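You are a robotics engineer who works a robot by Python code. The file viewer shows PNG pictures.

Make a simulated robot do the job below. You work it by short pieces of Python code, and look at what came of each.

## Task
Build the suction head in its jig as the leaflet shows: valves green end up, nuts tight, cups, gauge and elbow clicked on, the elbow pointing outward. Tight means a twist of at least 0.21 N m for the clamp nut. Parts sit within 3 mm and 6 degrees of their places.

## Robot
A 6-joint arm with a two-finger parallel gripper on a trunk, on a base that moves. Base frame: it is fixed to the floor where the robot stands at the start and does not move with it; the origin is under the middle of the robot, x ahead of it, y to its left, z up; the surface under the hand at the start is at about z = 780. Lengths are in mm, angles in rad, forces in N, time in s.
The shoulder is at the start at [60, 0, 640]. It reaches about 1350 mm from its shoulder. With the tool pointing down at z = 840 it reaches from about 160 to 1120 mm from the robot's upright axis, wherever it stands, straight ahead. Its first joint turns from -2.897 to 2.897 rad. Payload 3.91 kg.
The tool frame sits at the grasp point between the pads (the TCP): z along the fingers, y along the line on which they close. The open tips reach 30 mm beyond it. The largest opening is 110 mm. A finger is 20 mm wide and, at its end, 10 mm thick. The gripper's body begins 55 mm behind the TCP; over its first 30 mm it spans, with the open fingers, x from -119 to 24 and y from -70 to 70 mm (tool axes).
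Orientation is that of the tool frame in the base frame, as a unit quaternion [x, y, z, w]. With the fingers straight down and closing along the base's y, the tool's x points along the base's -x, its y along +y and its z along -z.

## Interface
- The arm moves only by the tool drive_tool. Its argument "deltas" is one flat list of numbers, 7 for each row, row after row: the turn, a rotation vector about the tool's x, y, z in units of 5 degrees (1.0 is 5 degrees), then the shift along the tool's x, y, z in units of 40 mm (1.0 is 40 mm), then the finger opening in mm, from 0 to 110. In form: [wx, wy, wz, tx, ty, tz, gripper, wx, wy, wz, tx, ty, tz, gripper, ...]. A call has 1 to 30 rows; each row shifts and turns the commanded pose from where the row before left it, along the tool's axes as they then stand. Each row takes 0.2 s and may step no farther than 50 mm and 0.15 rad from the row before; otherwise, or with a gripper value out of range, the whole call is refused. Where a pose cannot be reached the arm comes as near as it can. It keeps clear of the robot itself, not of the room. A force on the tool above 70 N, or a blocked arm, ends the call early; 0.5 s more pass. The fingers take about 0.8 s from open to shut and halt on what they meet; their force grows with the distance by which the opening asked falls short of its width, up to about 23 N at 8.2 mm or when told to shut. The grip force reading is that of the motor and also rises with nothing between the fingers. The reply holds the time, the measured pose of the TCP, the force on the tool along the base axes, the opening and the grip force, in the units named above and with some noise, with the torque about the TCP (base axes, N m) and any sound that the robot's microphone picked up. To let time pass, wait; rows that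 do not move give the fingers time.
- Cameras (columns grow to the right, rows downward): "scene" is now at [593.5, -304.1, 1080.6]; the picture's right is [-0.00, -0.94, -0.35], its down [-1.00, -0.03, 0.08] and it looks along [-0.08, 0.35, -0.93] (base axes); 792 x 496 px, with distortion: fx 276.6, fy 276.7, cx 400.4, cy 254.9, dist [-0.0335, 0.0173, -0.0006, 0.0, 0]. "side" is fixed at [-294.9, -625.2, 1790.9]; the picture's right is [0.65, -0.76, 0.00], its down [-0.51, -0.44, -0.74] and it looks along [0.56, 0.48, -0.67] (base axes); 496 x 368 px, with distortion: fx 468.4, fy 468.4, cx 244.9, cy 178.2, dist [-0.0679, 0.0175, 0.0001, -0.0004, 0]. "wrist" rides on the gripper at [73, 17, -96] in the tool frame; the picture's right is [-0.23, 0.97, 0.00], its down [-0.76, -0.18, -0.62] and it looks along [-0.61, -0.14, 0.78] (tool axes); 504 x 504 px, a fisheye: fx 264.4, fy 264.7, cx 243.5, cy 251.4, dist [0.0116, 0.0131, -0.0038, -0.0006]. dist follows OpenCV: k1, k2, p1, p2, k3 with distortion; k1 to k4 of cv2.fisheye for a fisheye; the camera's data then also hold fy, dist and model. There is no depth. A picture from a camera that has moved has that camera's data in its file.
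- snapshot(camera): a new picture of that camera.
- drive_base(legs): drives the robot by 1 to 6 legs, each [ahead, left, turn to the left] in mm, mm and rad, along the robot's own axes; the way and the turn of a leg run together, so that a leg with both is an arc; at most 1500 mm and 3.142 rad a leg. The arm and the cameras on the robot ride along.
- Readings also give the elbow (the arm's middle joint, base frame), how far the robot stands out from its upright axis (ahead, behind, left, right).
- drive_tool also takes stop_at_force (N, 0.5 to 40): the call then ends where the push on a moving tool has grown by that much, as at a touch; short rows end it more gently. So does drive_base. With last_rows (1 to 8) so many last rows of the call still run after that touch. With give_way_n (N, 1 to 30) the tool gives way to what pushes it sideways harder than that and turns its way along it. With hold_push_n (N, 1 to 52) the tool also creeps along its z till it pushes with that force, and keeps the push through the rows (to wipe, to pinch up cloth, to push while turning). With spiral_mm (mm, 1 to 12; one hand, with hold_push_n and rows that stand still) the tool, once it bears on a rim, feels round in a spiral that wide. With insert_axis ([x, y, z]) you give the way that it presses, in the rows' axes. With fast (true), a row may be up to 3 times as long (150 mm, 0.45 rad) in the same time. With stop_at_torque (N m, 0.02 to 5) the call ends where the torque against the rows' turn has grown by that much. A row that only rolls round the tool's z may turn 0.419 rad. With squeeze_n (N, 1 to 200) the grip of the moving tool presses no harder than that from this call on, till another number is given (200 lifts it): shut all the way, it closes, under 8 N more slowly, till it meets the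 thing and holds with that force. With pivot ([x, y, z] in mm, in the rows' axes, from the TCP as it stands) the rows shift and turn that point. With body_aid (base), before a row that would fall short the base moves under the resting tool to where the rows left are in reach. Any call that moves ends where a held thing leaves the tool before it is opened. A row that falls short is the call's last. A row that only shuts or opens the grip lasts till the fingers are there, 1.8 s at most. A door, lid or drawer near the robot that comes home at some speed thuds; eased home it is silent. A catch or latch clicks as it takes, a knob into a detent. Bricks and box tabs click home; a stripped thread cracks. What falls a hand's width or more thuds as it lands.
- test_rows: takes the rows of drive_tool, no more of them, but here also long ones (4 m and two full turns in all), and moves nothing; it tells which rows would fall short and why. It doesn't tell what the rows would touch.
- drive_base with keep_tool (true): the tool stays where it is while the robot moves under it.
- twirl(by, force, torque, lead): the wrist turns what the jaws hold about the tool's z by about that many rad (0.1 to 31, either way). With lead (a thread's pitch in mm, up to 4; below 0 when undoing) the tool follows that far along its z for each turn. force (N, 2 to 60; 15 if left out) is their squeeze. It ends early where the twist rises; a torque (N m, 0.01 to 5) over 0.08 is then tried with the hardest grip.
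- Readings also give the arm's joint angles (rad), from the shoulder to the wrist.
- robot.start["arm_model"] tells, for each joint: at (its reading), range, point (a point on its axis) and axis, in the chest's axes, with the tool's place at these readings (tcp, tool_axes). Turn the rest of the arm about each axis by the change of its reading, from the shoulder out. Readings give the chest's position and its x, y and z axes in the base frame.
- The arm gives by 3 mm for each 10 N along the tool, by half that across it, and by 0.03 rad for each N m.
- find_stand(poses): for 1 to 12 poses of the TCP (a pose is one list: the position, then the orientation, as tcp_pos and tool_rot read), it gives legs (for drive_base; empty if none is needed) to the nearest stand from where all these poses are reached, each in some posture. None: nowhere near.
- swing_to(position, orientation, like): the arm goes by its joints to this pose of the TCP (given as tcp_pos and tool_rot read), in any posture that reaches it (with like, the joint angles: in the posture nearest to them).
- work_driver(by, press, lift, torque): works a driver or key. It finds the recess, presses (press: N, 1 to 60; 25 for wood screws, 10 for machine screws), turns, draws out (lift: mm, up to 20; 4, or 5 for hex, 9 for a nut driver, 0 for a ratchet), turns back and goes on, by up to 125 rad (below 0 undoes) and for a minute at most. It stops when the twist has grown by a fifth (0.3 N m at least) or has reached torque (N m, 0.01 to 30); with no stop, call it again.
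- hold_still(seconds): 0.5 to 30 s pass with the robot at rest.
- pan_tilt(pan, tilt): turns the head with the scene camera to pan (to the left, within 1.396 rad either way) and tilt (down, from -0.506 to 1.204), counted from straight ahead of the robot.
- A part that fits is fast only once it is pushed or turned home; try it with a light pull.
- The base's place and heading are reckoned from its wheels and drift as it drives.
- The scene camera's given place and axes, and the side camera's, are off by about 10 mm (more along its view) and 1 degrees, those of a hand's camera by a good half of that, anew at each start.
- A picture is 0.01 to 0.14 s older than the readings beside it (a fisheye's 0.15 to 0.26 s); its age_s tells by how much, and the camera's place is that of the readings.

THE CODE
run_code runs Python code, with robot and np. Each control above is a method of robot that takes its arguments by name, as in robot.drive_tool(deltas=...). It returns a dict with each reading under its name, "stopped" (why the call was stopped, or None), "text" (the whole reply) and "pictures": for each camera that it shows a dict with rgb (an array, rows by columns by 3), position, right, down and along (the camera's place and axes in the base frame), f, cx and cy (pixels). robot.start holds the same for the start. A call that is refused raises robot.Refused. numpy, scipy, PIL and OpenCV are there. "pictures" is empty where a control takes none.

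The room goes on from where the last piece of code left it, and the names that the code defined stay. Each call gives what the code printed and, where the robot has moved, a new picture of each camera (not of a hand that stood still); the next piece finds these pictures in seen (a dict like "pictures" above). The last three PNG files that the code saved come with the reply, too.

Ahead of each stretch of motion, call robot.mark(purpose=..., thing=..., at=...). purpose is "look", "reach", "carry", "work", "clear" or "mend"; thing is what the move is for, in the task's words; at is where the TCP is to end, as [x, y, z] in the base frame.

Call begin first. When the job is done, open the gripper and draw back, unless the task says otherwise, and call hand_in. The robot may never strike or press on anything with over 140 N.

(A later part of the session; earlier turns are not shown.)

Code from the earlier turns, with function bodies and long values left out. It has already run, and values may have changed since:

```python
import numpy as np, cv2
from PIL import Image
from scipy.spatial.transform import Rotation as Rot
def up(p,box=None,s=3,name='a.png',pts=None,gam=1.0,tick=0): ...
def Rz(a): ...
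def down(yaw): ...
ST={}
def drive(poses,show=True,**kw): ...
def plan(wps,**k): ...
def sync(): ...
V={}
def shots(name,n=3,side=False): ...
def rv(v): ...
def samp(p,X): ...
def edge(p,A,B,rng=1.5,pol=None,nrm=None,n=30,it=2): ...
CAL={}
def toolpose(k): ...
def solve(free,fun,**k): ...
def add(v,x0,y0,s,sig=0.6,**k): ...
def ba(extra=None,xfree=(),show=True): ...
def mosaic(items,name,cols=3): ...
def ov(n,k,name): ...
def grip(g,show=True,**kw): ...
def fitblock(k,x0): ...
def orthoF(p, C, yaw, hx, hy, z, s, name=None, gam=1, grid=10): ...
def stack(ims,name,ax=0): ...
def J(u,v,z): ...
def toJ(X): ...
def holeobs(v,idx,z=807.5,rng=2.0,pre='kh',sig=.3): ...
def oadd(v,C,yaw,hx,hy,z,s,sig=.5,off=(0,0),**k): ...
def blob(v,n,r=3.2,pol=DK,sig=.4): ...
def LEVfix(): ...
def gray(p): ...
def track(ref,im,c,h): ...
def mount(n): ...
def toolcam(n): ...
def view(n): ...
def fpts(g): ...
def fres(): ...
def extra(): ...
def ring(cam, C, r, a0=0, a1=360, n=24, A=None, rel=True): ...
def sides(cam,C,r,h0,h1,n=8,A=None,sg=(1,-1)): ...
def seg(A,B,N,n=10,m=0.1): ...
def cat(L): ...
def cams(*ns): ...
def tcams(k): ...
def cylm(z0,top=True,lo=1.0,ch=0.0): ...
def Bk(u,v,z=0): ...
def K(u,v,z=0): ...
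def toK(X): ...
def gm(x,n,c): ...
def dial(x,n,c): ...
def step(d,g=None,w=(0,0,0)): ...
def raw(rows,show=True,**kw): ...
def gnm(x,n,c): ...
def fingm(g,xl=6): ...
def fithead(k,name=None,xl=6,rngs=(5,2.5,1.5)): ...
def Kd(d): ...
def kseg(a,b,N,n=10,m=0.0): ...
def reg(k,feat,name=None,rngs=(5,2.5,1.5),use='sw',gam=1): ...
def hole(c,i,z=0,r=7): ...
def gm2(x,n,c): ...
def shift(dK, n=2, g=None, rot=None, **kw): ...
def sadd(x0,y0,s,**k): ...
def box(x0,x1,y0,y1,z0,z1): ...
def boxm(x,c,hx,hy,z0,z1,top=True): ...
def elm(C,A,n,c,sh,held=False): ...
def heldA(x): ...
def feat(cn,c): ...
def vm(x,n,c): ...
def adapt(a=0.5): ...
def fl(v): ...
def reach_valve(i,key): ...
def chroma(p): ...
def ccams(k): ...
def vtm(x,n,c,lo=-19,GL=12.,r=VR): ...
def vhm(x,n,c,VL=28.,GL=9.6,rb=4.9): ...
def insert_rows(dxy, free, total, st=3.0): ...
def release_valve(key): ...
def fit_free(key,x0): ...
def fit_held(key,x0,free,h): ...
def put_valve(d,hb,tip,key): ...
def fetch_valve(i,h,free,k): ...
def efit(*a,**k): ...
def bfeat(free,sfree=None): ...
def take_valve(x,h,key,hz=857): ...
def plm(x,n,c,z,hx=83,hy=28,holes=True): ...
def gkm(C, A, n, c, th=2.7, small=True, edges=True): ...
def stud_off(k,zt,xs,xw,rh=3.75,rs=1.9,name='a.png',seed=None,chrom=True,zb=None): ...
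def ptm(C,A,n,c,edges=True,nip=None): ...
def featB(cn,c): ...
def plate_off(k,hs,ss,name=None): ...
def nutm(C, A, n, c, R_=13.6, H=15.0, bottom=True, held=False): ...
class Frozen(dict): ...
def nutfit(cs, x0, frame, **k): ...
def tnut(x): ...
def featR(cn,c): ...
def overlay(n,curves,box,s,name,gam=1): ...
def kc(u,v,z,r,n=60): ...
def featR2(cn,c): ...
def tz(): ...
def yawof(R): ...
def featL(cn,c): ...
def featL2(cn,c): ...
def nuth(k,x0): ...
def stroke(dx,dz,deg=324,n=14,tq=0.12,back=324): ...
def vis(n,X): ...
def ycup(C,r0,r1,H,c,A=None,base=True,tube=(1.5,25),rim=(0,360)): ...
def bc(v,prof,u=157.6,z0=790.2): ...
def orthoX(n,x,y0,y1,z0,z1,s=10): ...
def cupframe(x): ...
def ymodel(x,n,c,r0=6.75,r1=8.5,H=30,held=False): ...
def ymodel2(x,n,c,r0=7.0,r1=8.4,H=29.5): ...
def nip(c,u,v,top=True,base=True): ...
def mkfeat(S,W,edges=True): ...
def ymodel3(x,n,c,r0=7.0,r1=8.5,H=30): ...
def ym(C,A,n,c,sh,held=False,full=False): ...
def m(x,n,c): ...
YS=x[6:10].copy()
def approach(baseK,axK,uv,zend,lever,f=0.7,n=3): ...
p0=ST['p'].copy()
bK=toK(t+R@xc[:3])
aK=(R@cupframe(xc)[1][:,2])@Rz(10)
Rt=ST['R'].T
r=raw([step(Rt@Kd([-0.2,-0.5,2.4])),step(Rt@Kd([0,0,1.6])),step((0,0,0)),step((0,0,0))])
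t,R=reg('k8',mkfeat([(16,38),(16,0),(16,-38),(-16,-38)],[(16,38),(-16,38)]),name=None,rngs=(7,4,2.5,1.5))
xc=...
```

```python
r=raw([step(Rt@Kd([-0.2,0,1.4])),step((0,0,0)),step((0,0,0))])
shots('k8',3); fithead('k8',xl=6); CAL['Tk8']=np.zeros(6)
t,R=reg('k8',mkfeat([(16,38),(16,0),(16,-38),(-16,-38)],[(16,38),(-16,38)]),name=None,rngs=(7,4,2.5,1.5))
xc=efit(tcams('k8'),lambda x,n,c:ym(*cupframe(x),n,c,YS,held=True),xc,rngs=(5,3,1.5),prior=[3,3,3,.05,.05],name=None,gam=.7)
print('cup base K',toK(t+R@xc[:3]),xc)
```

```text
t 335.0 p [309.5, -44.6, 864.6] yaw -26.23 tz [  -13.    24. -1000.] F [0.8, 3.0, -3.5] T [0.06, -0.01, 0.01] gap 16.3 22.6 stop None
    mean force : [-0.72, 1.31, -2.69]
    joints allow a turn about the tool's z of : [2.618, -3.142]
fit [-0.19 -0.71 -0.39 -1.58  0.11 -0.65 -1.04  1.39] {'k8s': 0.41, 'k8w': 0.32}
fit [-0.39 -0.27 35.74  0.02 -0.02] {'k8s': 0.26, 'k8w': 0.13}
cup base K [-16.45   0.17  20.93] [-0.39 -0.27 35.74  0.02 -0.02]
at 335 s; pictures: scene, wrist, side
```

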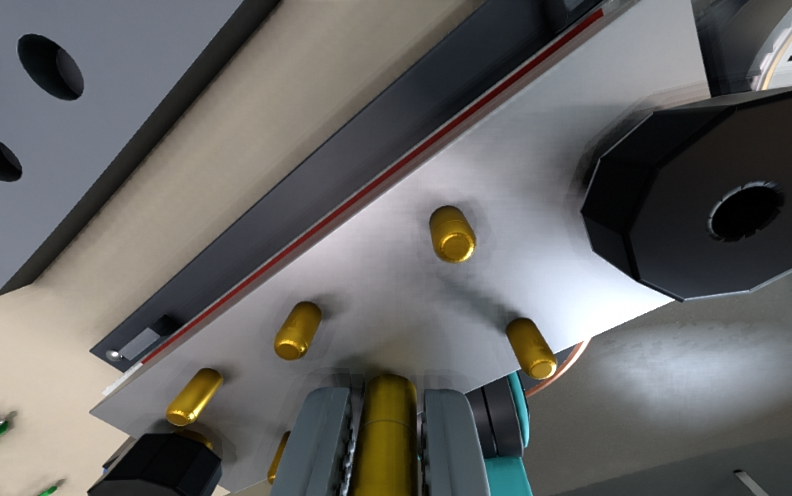

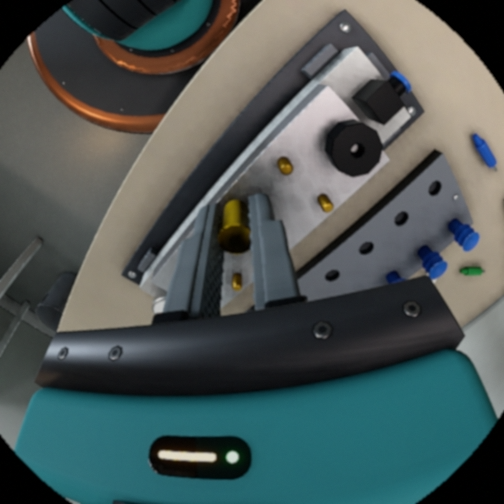

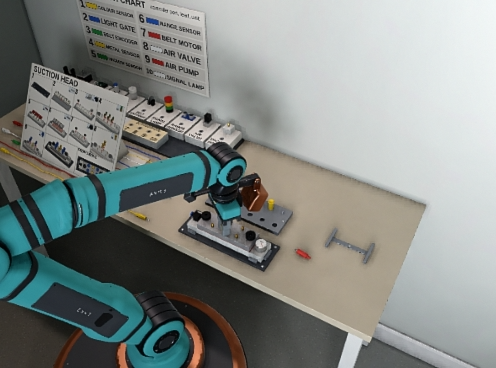

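```python
def release_and_go(thing,nxt,v,yaw,gopen,gnext,key,u=156.2):
    robot.mark(purpose='clear',thing=thing,at=[float(ST['p'][0]),float(ST['p'][1]),898.])
    grip(gopen); sync()
    X=K(u,v,0); p=ST['p']; y0=yawof(ST['R'])
    robot.mark(purpose='reach',thing=nxt,at=[float(X[0]),float(X[1]),828.])
    P=plan([([p[0],p[1],880],down(y0),gopen,14),([p[0],p[1],908],down(y0),gopen),([X[0],X[1],892],down(yaw),gnext),([X[0],X[1],855],down(yaw),gnext)],rad=18)
    print(len(P)); drive(P)
    shots(key,3); fithead(key)
release_and_go('yellow cup','second yellow cup',-49.3,-26,23,27,'l1')
x=efit(tcams('l1'),lambda x,n,c:ym(x,V[n]['tR'].T,n,c,YS,full=True),[0,0,62.5],rngs=(8,5,3,1.5),prior=[5,5,3],name='a.png',gam=.7)
print(x,toK(ST['p']+ST['R']@x))
```

```text
t 336.4 p [309.8, -44.5, 865.1] yaw -26.23 tz [  -15.    22. -1000.] F [-0.5, 0.8, -0.3] T [0.03, -0.04, 0.02] gap 23.7 0.1 stop None
    mean force : [-1.0, 0.04, -0.86]
    joints allow a turn about the tool's z of : [2.618, -3.142]
9
t 338.7 p [488.0, -63.4, 857.3] yaw -25.88 tz [    3.     5. -1000.] F [0.4, 0.0, -0.3] T [-0.01, -0.03, 0.01] gap 27.3 0.0 stop None
    joints allow a turn about the tool's z of : [2.618, -3.316]
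fit [ 0.   -0.51 65.39] {'l1s': 0.38, 'l1w': 0.26}
[ 0.   -0.51 65.39] [156.48 -49.29 -15.64]
at 339 s; pictures: scene, wrist, side, a.png
```

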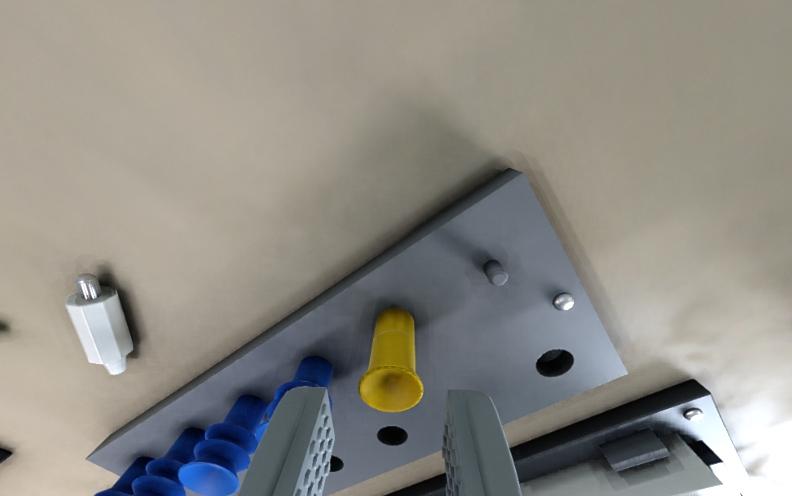

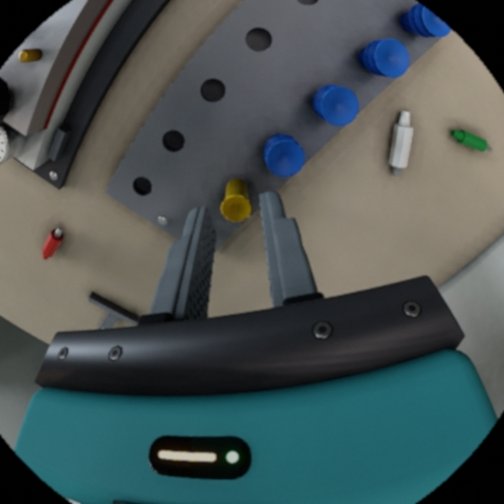

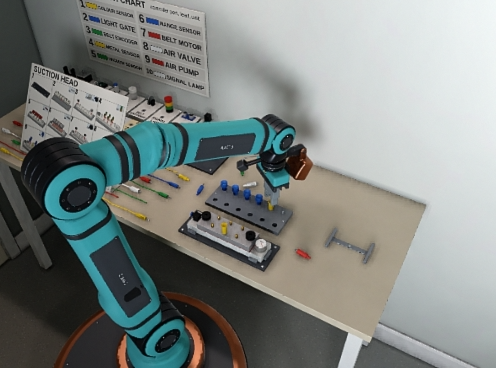

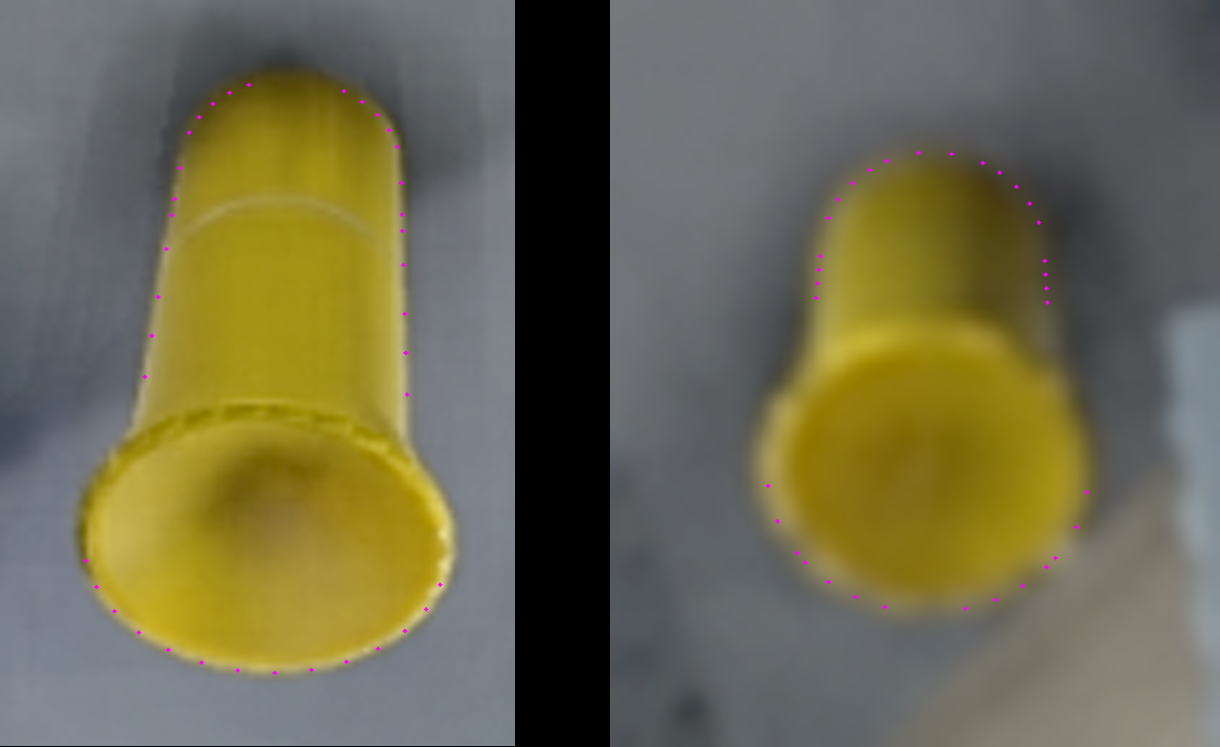

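```python
def godown(x,zb,g):
    w=np.degrees(Rot.from_matrix(ST['R'].T@down(yawof(ST['R']))).as_rotvec())*0.6
    Rt=ST['R'].T; B=ST['R']@x; d=Rt@np.array([B[0],B[1],0]); dz=Rt@np.array([0,0,B[2]+zb])
    return raw([step(d*.65+dz*.33,g+2,w*.65),step(d*.35+dz*.42,g+1,w*.35),step(dz*.25,g)])
def carry(thing,uv,yaw,zb,key,zc=905):
    adapt(0.5); N=K(uv[0],uv[1],0); p=ST['p']; y0=yawof(ST['R'])
    robot.mark(purpose='carry',thing=thing,at=[float(N[0]),float(N[1]),float(829+zb)])
    P=plan([([p[0],p[1],p[2]+14],down(y0),0,5),([p[0],p[1],zc],down(y0),0,30),([N[0],N[1],zc],down(yaw),0),([N[0],N[1],840.5+zb+7.5],down(yaw),0,12)],rad=16)
    print(len(P)); drive(P); shots(key,4); fithead(key,xl=6)
godown(x,37.0,24)
shots('l2',3); fithead('l2')
x=efit(tcams('l2'),lambda x,n,c:ym(x,V[n]['tR'].T,n,c,YS),[0,0,37],rngs=(8,5,3,1.5),prior=[5,5,3],name=None,gam=.7)
print(x); assert np.abs(x[:2]).max()<2.5 and abs(x[2]-37)<3
c=np.array([x[0],x[1],0]); 
r=raw(([step(c,22)] if abs(x[1])>0.5 or abs(x[0])>1.5 else [])+[step((0,0,0),0)])
assert 15<r['finger_gap']<18
carry('second yellow cup',(16,0),-26,x[2],'l5')
Image.fromarray(V['l5s']['rgb']).resize((1584,992),Image.LANCZOS).save('a.png')
```

```text
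t 339.7 p [489.1, -63.2, 828.8] yaw -25.77 tz [   -3.    -5. -1000.] F [0.7, -0.3, -0.3] T [0.0, -0.03, -0.01] gap 24.2 0.0 stop None
    joints allow a turn about the tool's z of : [2.618, -3.316]
fit [ 1.03  0.29 37.24] {'l2s': 0.37, 'l2w': 0.36}
[ 1.03  0.29 37.24]
t 340.2 p [488.8, -63.2, 828.8] yaw -25.88 tz [    1.     4. -1000.] F [-1.0, -0.1, 0.6] T [-0.01, 0.01, 0.0] gap 16.5 22.9 stop None
    mean force : [0.18, -0.09, 0.11]
    joints allow a turn about the tool's z of : [2.618, -3.316]
  M-C [1.21 0.67 2.19] [ 7.13 -2.88  2.13]
12
t 343.2 p [340.2, -40.7, 885.6] yaw -25.65 tz [    0.     2. -1000.] F [0.0, 0.2, 0.1] T [-0.02, 0.04, 0.0] gap 16.5 23.6 stop None
    joints allow a turn about the tool's z of : [2.618, -3.316]
at 343 s; pictures: scene, wrist, side, a.png
```

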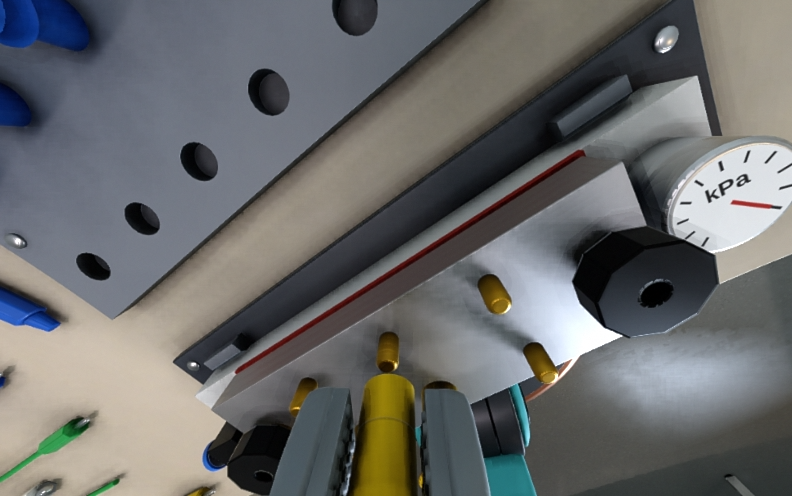

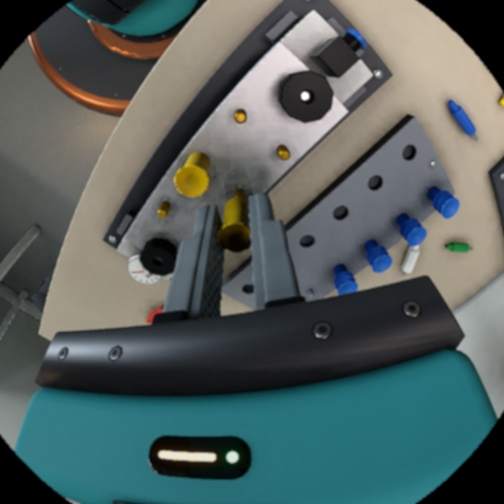

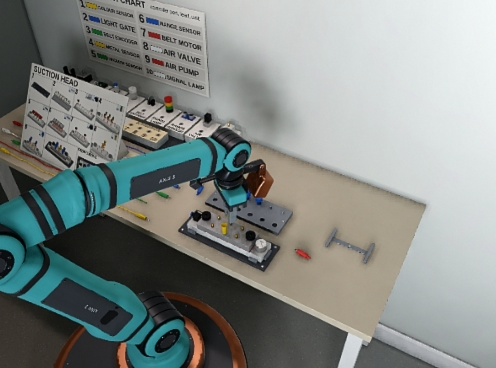

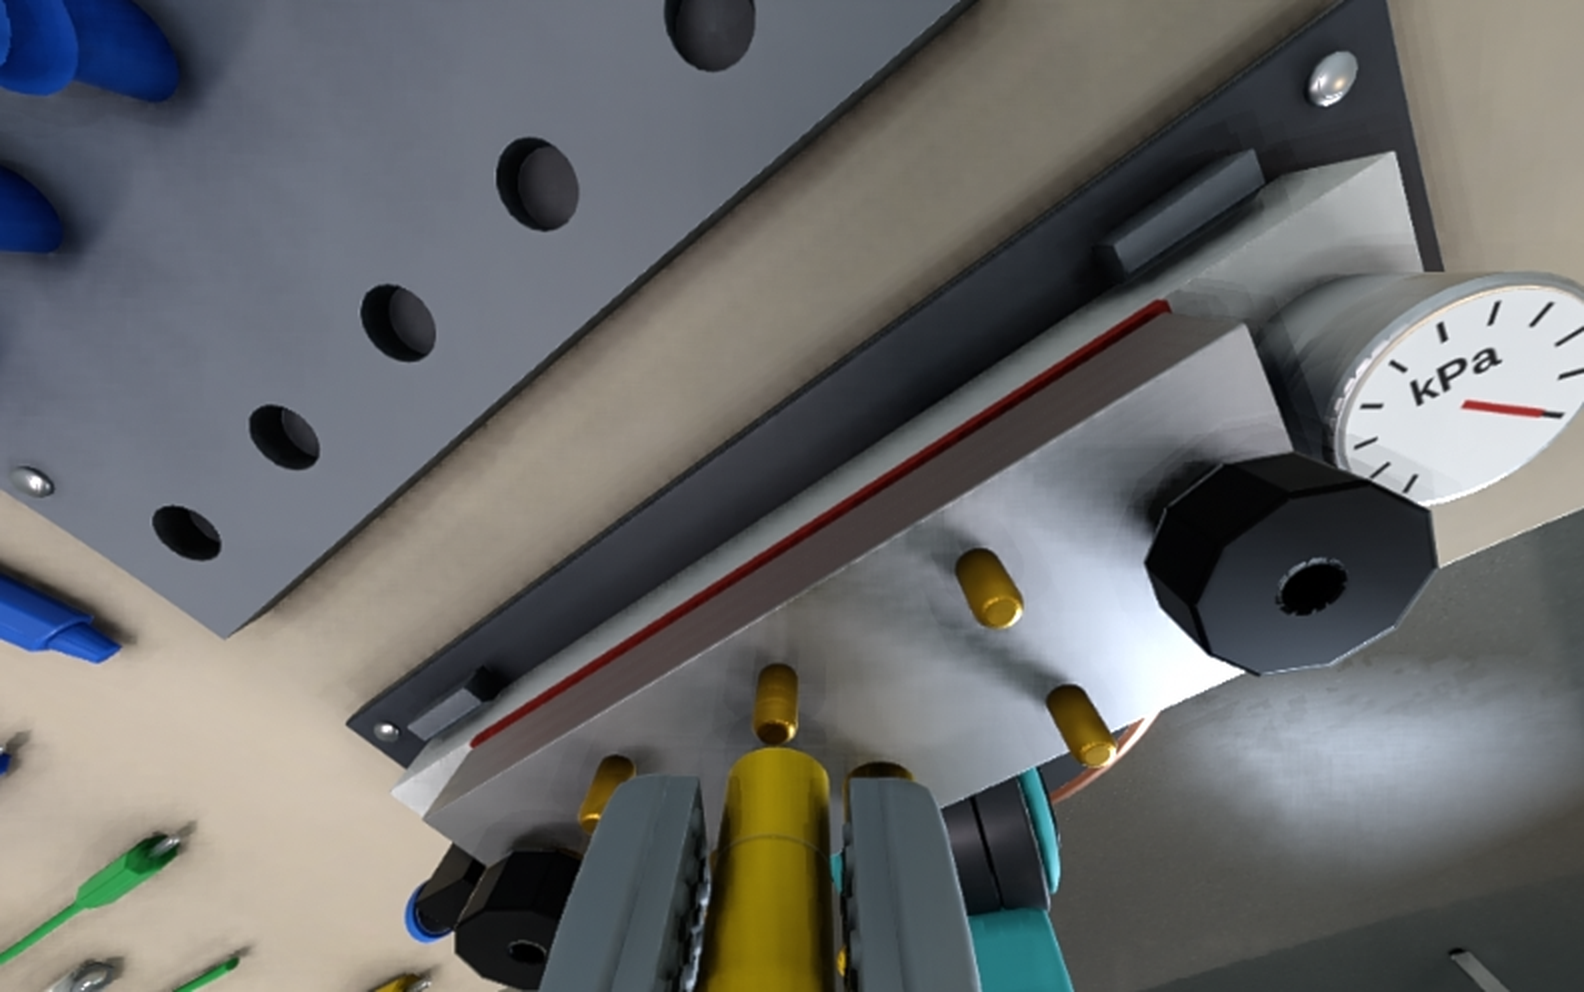

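```python
EF=[((28,-75,21),(28,60,21),(1,0,0),14),((8,-83,21),(26,-83,21),(0,-1,0),5)]
def meas(k,S,W,edges,model,x0,names=('a.png','b.png')):
    CAL['T'+k]=np.zeros(6)
    t,R=reg(k,mkfeat(S,W,edges),name=names[0],rngs=(9,5,2.5,1.5))
    xc=efit(tcams(k),model,x0,rngs=(6,3,1.5),prior=[3,3,3,.05,.05],name=names[1],gam=.7)
    bK=toK(t+R@xc[:3]); aK=(R@cupframe(xc)[1][:,2])@Rz(10)
    print('TCP K',toK(t),'cup base K',bK,'in tool',xc,'axis K',aK*1000); return xc,bK,aK
YM=lambda x,n,c:ym(*cupframe(x),n,c,YS,held=True)
xc,bK,aK=meas('l5',[(16,0,False),(16,-38),(-16,-38),(16,38,False)][:3],[(16,38),(-16,38),(-16,-38)],EF,YM,[0.8,0,37,0,0])
```

```text
fit [-0.07 -0.14 -0.18 -1.06  0.77  1.44 -1.33  1.7 ] {'l5s': 0.25, 'l5w': 0.38}
fit [ 0.65  0.37 36.54  0.   -0.  ] {'l5s': 0.19, 'l5w': 0.36}
TCP K [14.8  -1.29 77.88] cup base K [14.51 -0.5  41.35] in tool [ 0.65  0.37 36.54  0.   -0.  ] axis K [  -3.     -0.92 1000.  ]
at 343 s; pictures: a.png, b.png
```

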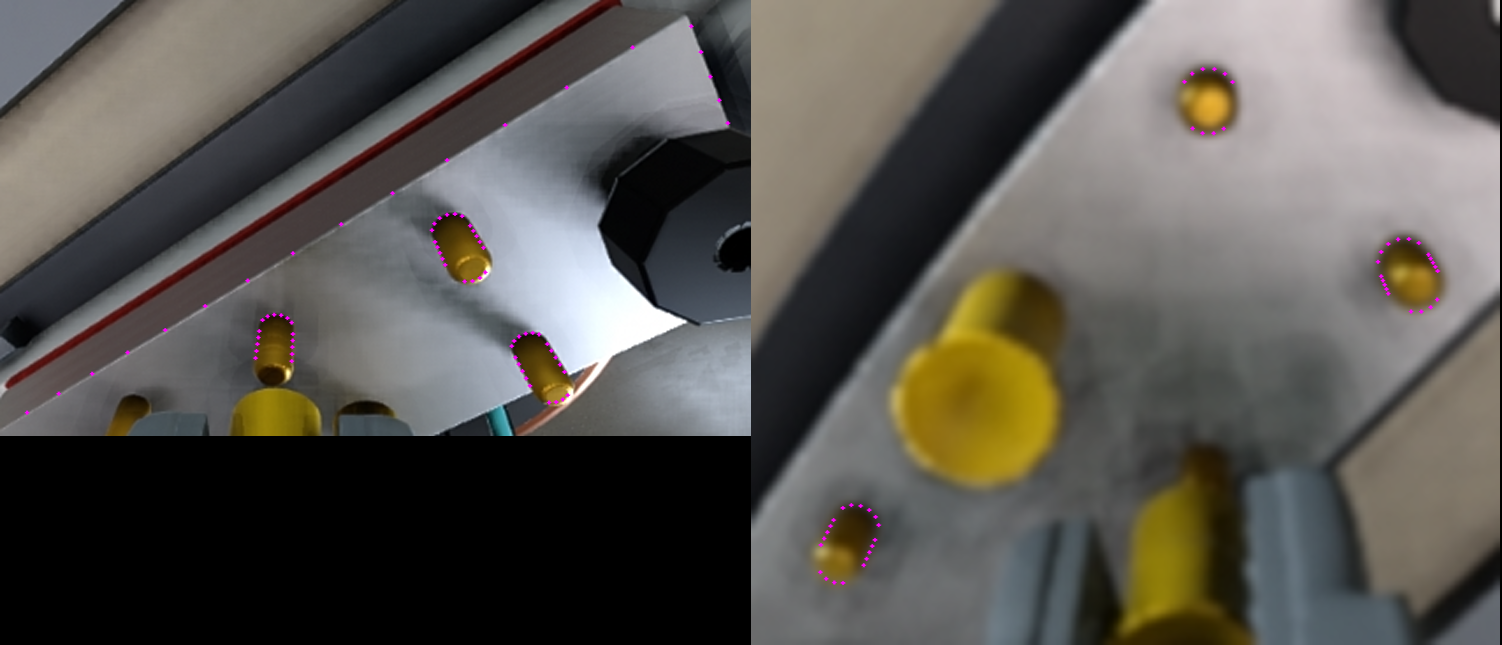

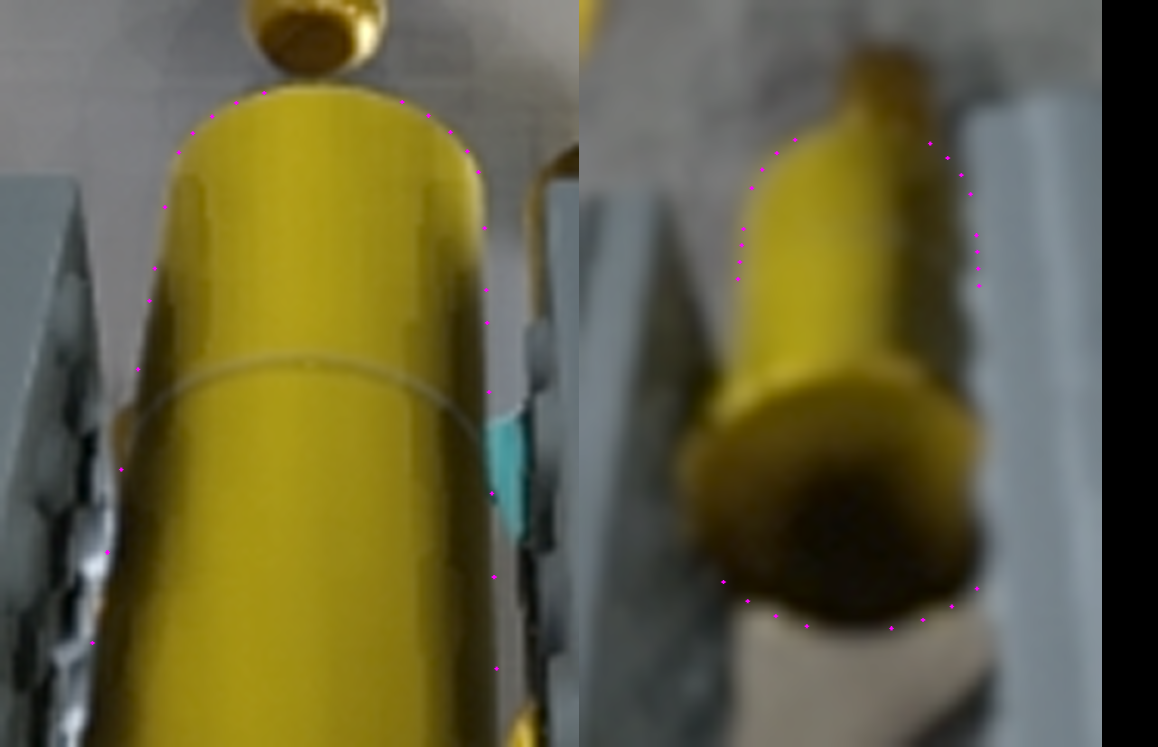

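```python
def press(thing,bK,aK,uv,lever,over=3.2):
    N=K(uv[0],uv[1],0); robot.mark(purpose='work',thing=thing,at=[float(N[0]),float(N[1]),float(829+lever)])
    f=0.7 if np.hypot(*aK[:2])>0.012 else 0.0
    w=np.array([aK[1],-aK[0],0])*f
    rows=approach(bK,aK,uv,33.8,lever,f=f)
    R2=rv(Kd(w))@ST['R']; tot=12.8+over; n=7
    rows+=[step(R2.T@np.array([0,0,-tot/n]))]*n
    p0=ST['p'].copy(); r=raw(rows,stop_at_force=14); print('moved',(ST['p']-p0)@Rz(10)); return r
r=press('second yellow cup',bK,aK,(15.7,0.15),xc[2])
shots('l7',3); fithead('l7',xl=6)
xc,bK,aK=meas('l7',[(16,-38),(-16,-38)],[(16,38),(-16,38),(-16,-38)],EF[:1],YM,xc,names=(None,'b.png'))
```

```text
t 345.6 p [342.0, -38.5, 865.2] yaw -25.77 tz [    1.     4. -1000.] F [-0.2, 0.6, 13.8] T [-0.01, 0.07, 0.0] gap 16.5 23.2 stop None
    joints allow a turn about the tool's z of : [2.618, -3.316]
    heard : snap
moved [  2.15   1.85 -20.4 ]
fit [-0.7  -1.28 -0.1   0.87 -0.29  0.51 -0.5   0.64] {'l7s': 0.49, 'l7w': 0.25}
fit [ 0.73  0.25 36.8  -0.01  0.  ] {'l7s': 0.29, 'l7w': 0.25}
TCP K [16.13 -0.45 57.55] cup base K [15.74  0.28 20.75] in tool [ 0.73  0.25 36.8  -0.01  0.  ] axis K [ -0.46  -9.74 999.95]
at 346 s; pictures: scene, wrist, side, b.png
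```

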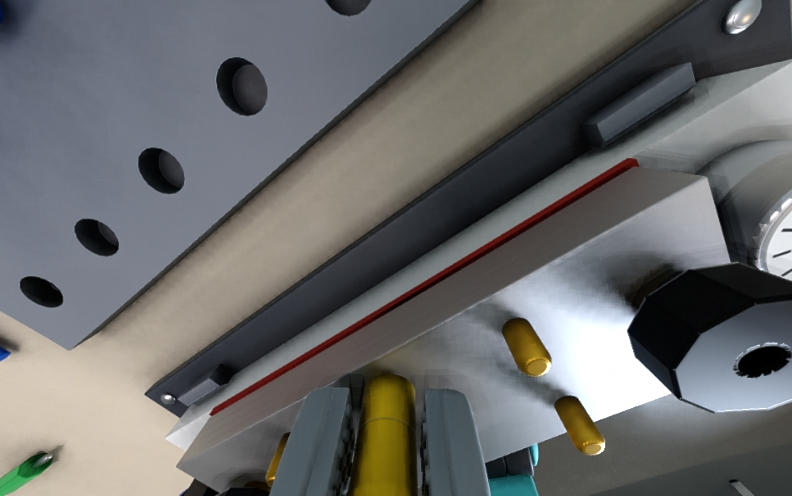

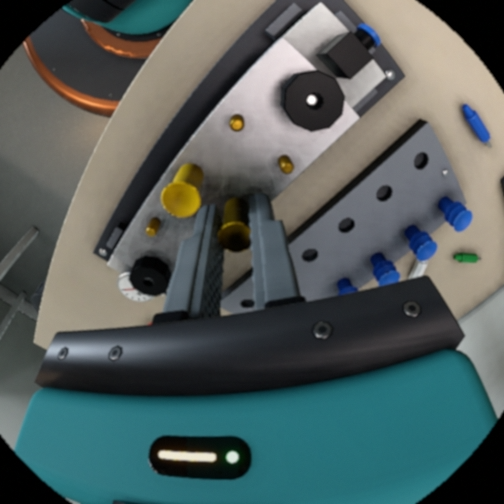

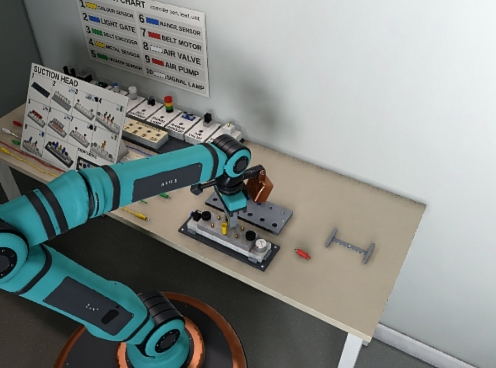

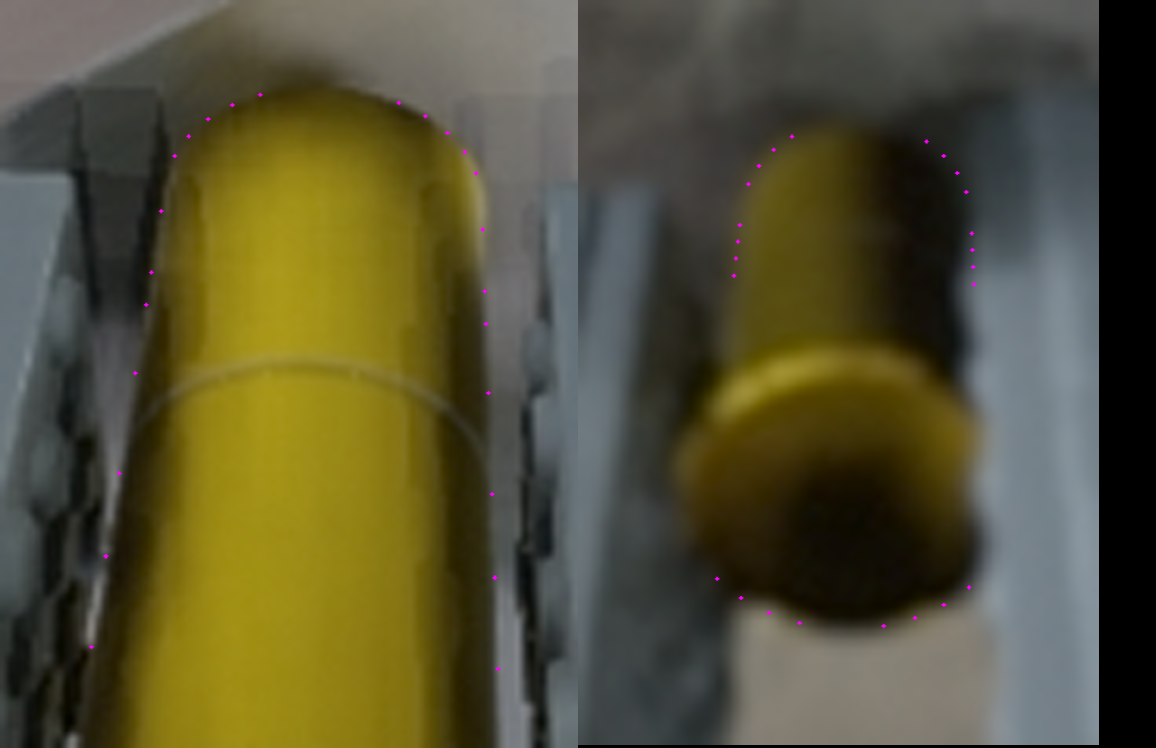

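```python
def pull(d=5.6):
    Rt=ST['R'].T; z0=ST['p'][2]
    r=raw([step(Rt@np.array([0,0,d*.55])),step(Rt@np.array([0,0,d*.45])),step((0,0,0)),step((0,0,0))])
    print('rose',ST['p'][2]-z0); return r
r=pull(5.7)
shots('l8',3); fithead('l8',xl=6)
xc,bK,aK=meas('l8',[(16,-38),(-16,-38)],[(16,38),(-16,38),(-16,-38)],EF[:1],YM,xc,names=(None,None))
```

```text
t 346.4 p [342.1, -38.4, 865.2] yaw -25.77 tz [    1.     4. -1000.] F [-1.6, 0.1, -3.2] T [0.02, -0.01, 0.0] gap 16.5 22.4 stop None
    mean force : [-1.39, 0.23, -2.49]
    joints allow a turn about the tool's z of : [2.618, -3.316]
rose 0.0
fit [-0.77 -1.34 -0.18  0.72 -0.26  0.29 -0.44  0.74] {'l8s': 0.5, 'l8w': 0.3}
fit [ 0.81  0.24 36.77 -0.01  0.01] {'l8s': 0.34, 'l8w': 0.26}
TCP K [16.18 -0.41 57.47] cup base K [15.71  0.36 20.7 ] in tool [ 0.81  0.24 36.77 -0.01  0.01] axis K [  1.21 -15.45 999.88]
at 346 s; pictures: scene, wrist, side
```

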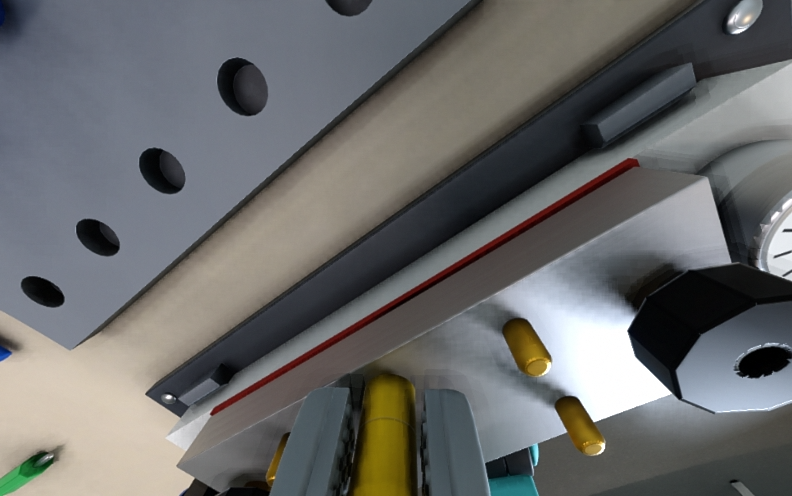

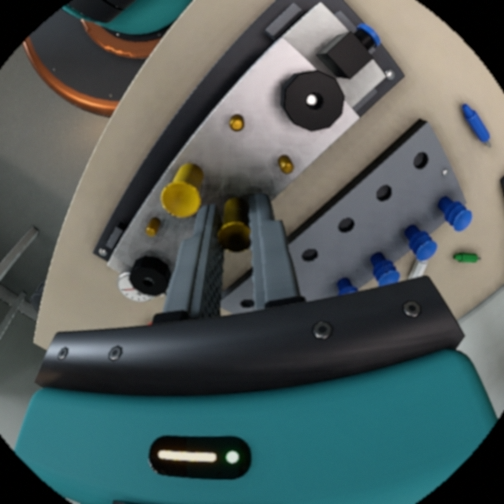

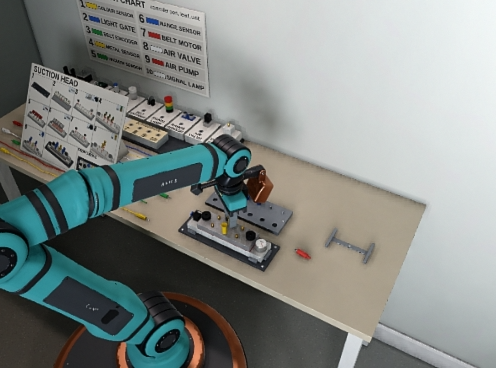

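```python
release_and_go('second yellow cup','blue cup',-9.3,-35,23,31,'m1')
Image.fromarray(cv2.resize(V['m1s']['rgb'][260:496,270:510],None,fx=4,fy=4,interpolation=cv2.INTER_CUBIC)).save('a.png')
up(V['m1w'],(185,140,295,250),8,'b.png')
```

```text
t 347.2 p [342.1, -39.2, 867.3] yaw -25.65 tz [    3.     3. -1000.] F [0.6, 0.5, 0.7] T [0.01, 0.0, -0.04] gap 23.2 0.0 stop None
    mean force : [-0.62, -0.15, -0.87]
    joints allow a turn about the tool's z of : [2.618, -3.316]
8
t 349.3 p [482.4, -23.6, 854.0] yaw -35.17 tz [   -1.    -4. -1000.] F [-0.3, 0.5, -0.6] T [0.0, 0.01, 0.01] gap 31.1 0.1 stop None
    joints allow a turn about the tool's z of : [2.443, -3.491]
at 349 s; pictures: scene, wrist, side, a.png, b.png
```

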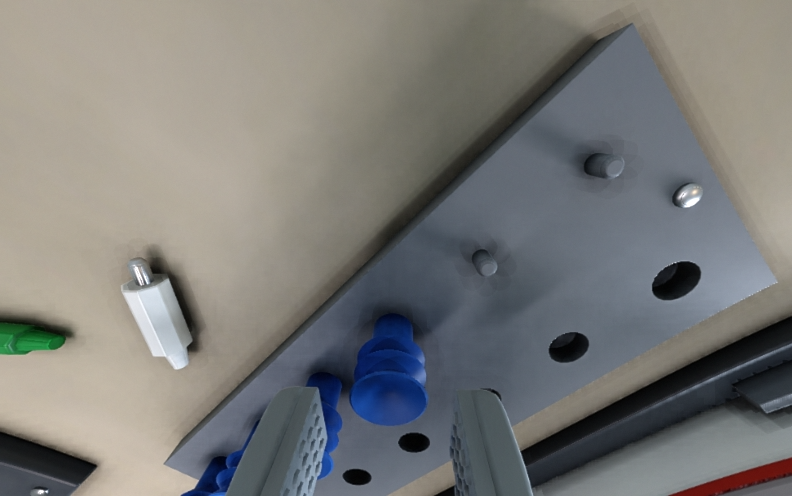

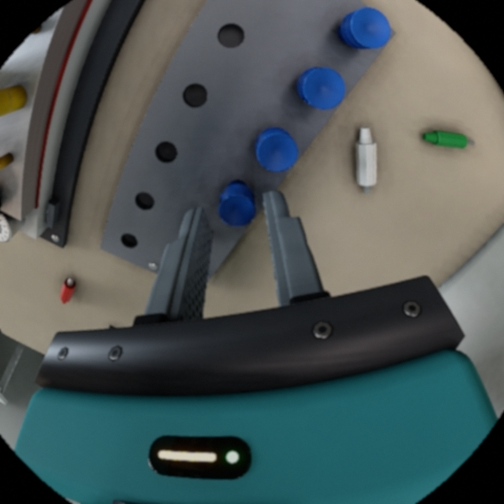

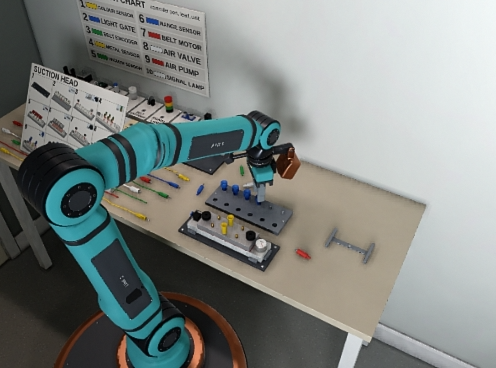

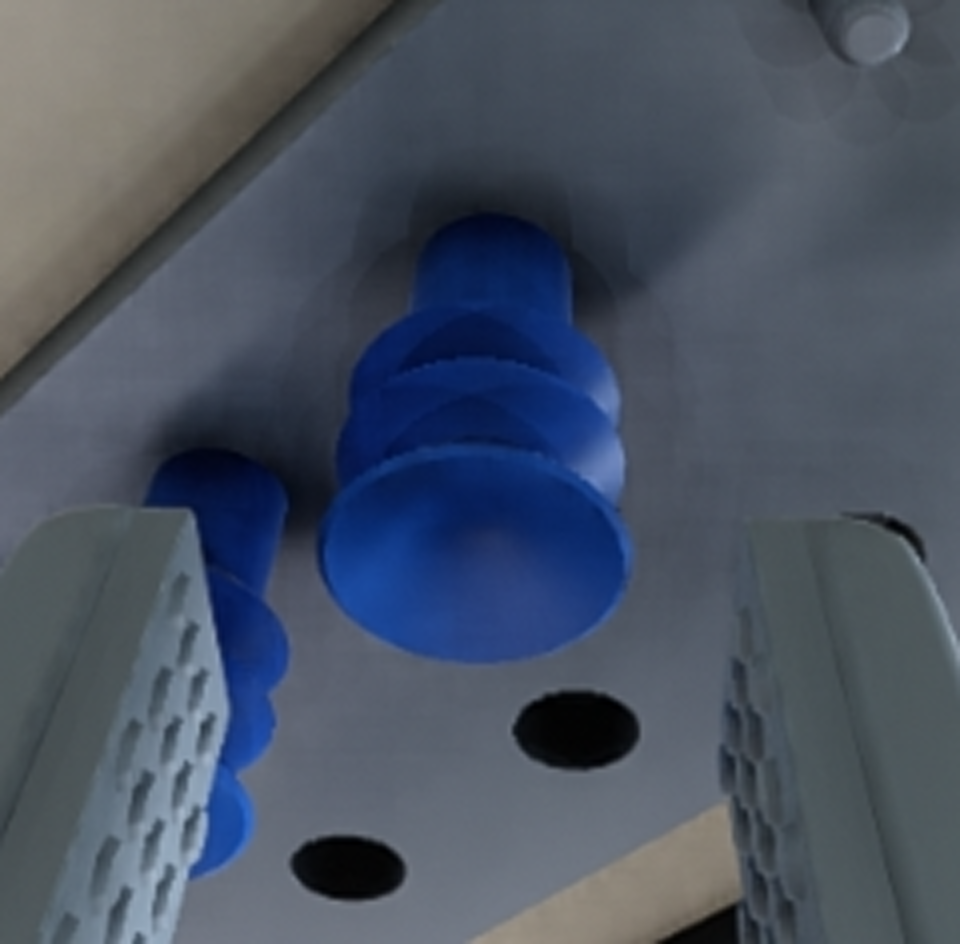

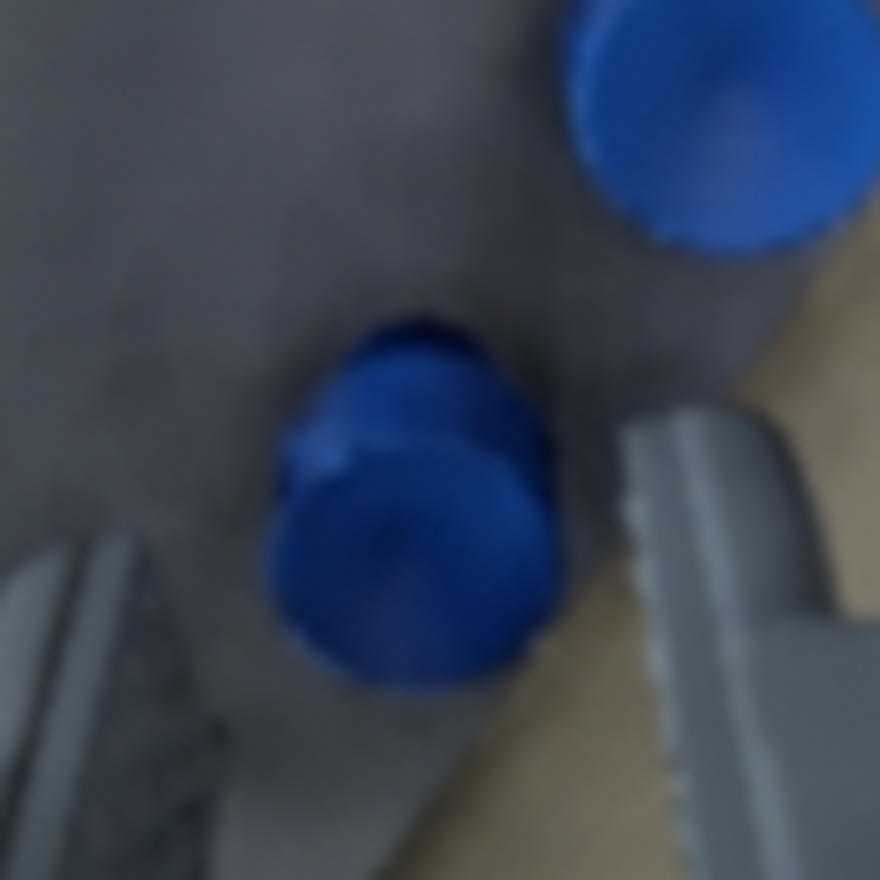

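```python
def bm(C,A,n,c,sh,held=False,full=False):
    r0,ra,ha,hb,r1,H=sh; U=lambda h:C+A@[0,0,h]; L=[]
    if n[-1]=='s':
        L+=[ring(c,C,r0,-70,-25,5,A=A),ring(c,C,r0,25,70,5,A=A),sides(c,C,r0,1.5,7.5,4,A=A)]
        if not held: L+=[ring(c,C,r0,-20,20,3,A=A)]
        if held: L+=[ring(c,U(ha),ra,-62,-42,3,A=A),ring(c,U(ha),ra,42,62,3,A=A)]
        else: L+=[ring(c,U(ha),ra,-90,-45,5,A=A),ring(c,U(ha),ra,45,90,5,A=A)]
        if full: L+=[ring(c,U(H),r1,85,275,16,A=A),ring(c,U(hb),ra,-92,-72,3,A=A),ring(c,U(hb),ra,72,92,3,A=A)]
    else:
        L+=[ring(c,U(H),r1,130,165,4,A=A),ring(c,U(H),r1,195,230,4,A=A)]
        if held: L+=[ring(c,C,r0,-45,45,7,A=A)]
        else: L+=[ring(c,C,r0,-30,30,5,A=A),ring(c,U(ha),ra,-85,-50,4,A=A),ring(c,U(ha),ra,50,85,4,A=A),ring(c,U(H),r1,95,125,3,A=A),ring(c,U(H),r1,235,265,3,A=A),ring(c,U(H),r1,170,190,3,A=A)]
    return L
for cs,nm in ((ccams('m1'),'b.png'),(tcams('m1'),'a.png')):
    x=efit(cs,lambda x,n,c:bm(x[:3],V[n]['tR'].T,n,c,x[3:],full=True),[0,0,62,7,10.4,15.5,22.2,10.5,29.5],rngs=(7,4,2.5,1.5),prior=[5,5,3,.3,1,2,2,1,2],name=nm,gam=.7)
    print(x,toK(ST['p']+ST['R']@x[:3]))
BS=x[3:].copy(); x=x[:3]
```

```text
fit [ 0.4   0.12 63.89  6.82 10.5  15.96 22.17 10.1  30.06] {'m1s': 0.16, 'm1w': 0.34}
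[ 0.4   0.12 63.89  6.82 10.5  15.96 22.17 10.1  30.06] [157.58  -8.87 -17.43]
fit [-0.02  0.09 62.94  7.14 10.55 15.46 21.65  9.99 29.49] {'m1s': 0.11, 'm1w': 0.52}
[-0.02  0.09 62.94  7.14 10.55 15.46 21.65  9.99 29.49] [157.86  -9.19 -16.48]
at 349 s; pictures: b.png, a.png
```

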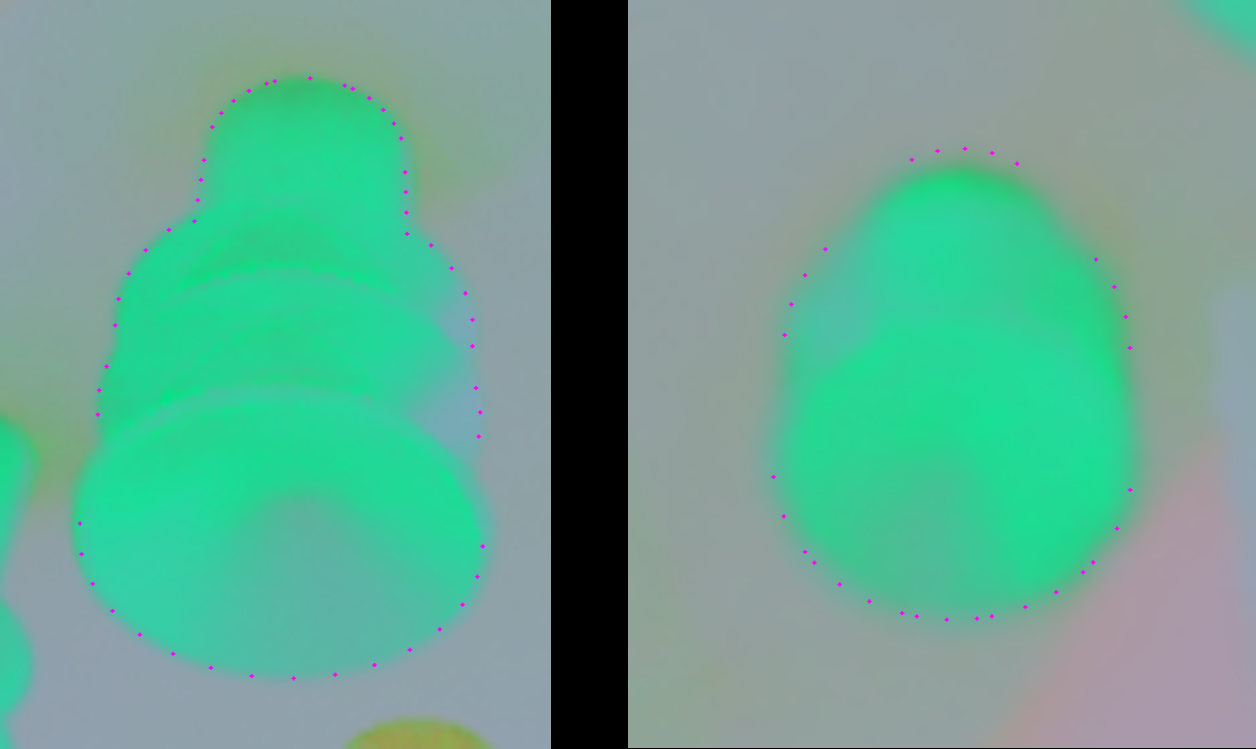

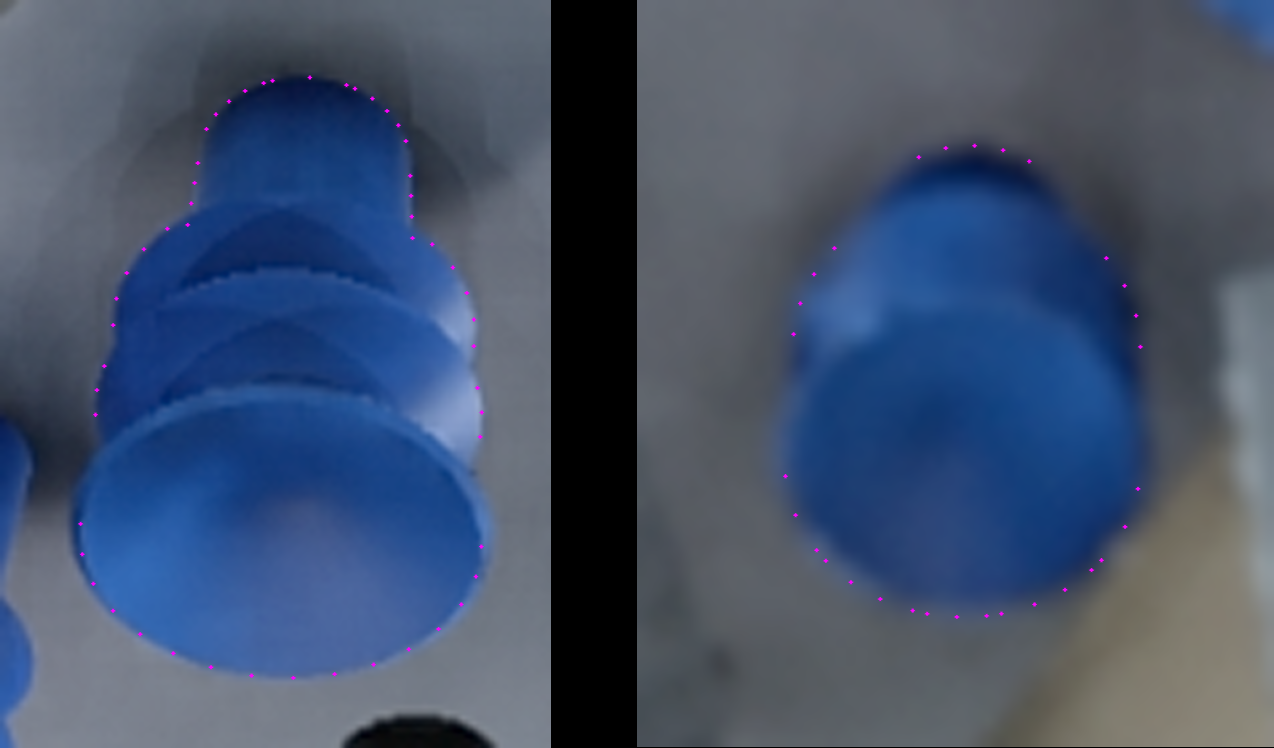

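```python
BS=np.array([7.0,10.5,15.6,21.9,10.1,29.6]); x=np.array([0.2,0.1,63.3])
godown(x,38.0,27)
shots('m2',3); fithead('m2')
x=efit(tcams('m2'),lambda x,n,c:bm(x,V[n]['tR'].T,n,c,BS),[0,0,38],rngs=(8,5,3,1.5),prior=[5,5,3],name='b.png',gam=.7)
print(x); assert np.abs(x[:2]).max()<2.5 and abs(x[2]-38)<3
c=np.array([x[0],x[1],0]); 
r=raw(([step(c,26)] if abs(x[1])>0.5 or abs(x[0])>1.5 else [])+[step((0,0,0),0)])
assert 18<r['finger_gap']<23
carry('blue cup',(-16,-38),-35,x[2],'m5',zc=908)
Image.fromarray(V['m5s']['rgb']).resize((1584,992),Image.LANCZOS).save('a.png')
```

```text
t 350.7 p [480.6, -26.4, 829.5] yaw -35.17 tz [   -3.    -3. -1000.] F [-0.3, -0.6, 0.8] T [-0.01, 0.04, 0.01] gap 27.2 0.0 stop None
    joints allow a turn about the tool's z of : [2.443, -3.491]
fit [ 0.11  1.52 37.87] {'m2s': 0.17, 'm2w': 0.68}
[ 0.11  1.52 37.87]
t 351.3 p [481.2, -24.1, 829.1] yaw -35.02 tz [   -1.    -4. -1000.] F [-0.1, -0.4, 0.2] T [0.02, -0.01, 0.0] gap 18.4 23.2 stop None
    joints allow a turn about the tool's z of : [2.443, -3.491]
  M-C [-0.21 -1.32 -0.6 ] [-6.1   1.92 -0.39]
13
t 354.3 p [315.9, -82.0, 885.6] yaw -35.17 tz [    0.     0. -1000.] F [0.2, -0.2, 0.2] T [0.02, 0.03, -0.02] gap 18.4 23.2 stop None
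    joints allow a turn about the tool's z of : [2.618, -3.316]
at 354 s; pictures: scene, wrist, side, b.png, a.png
```

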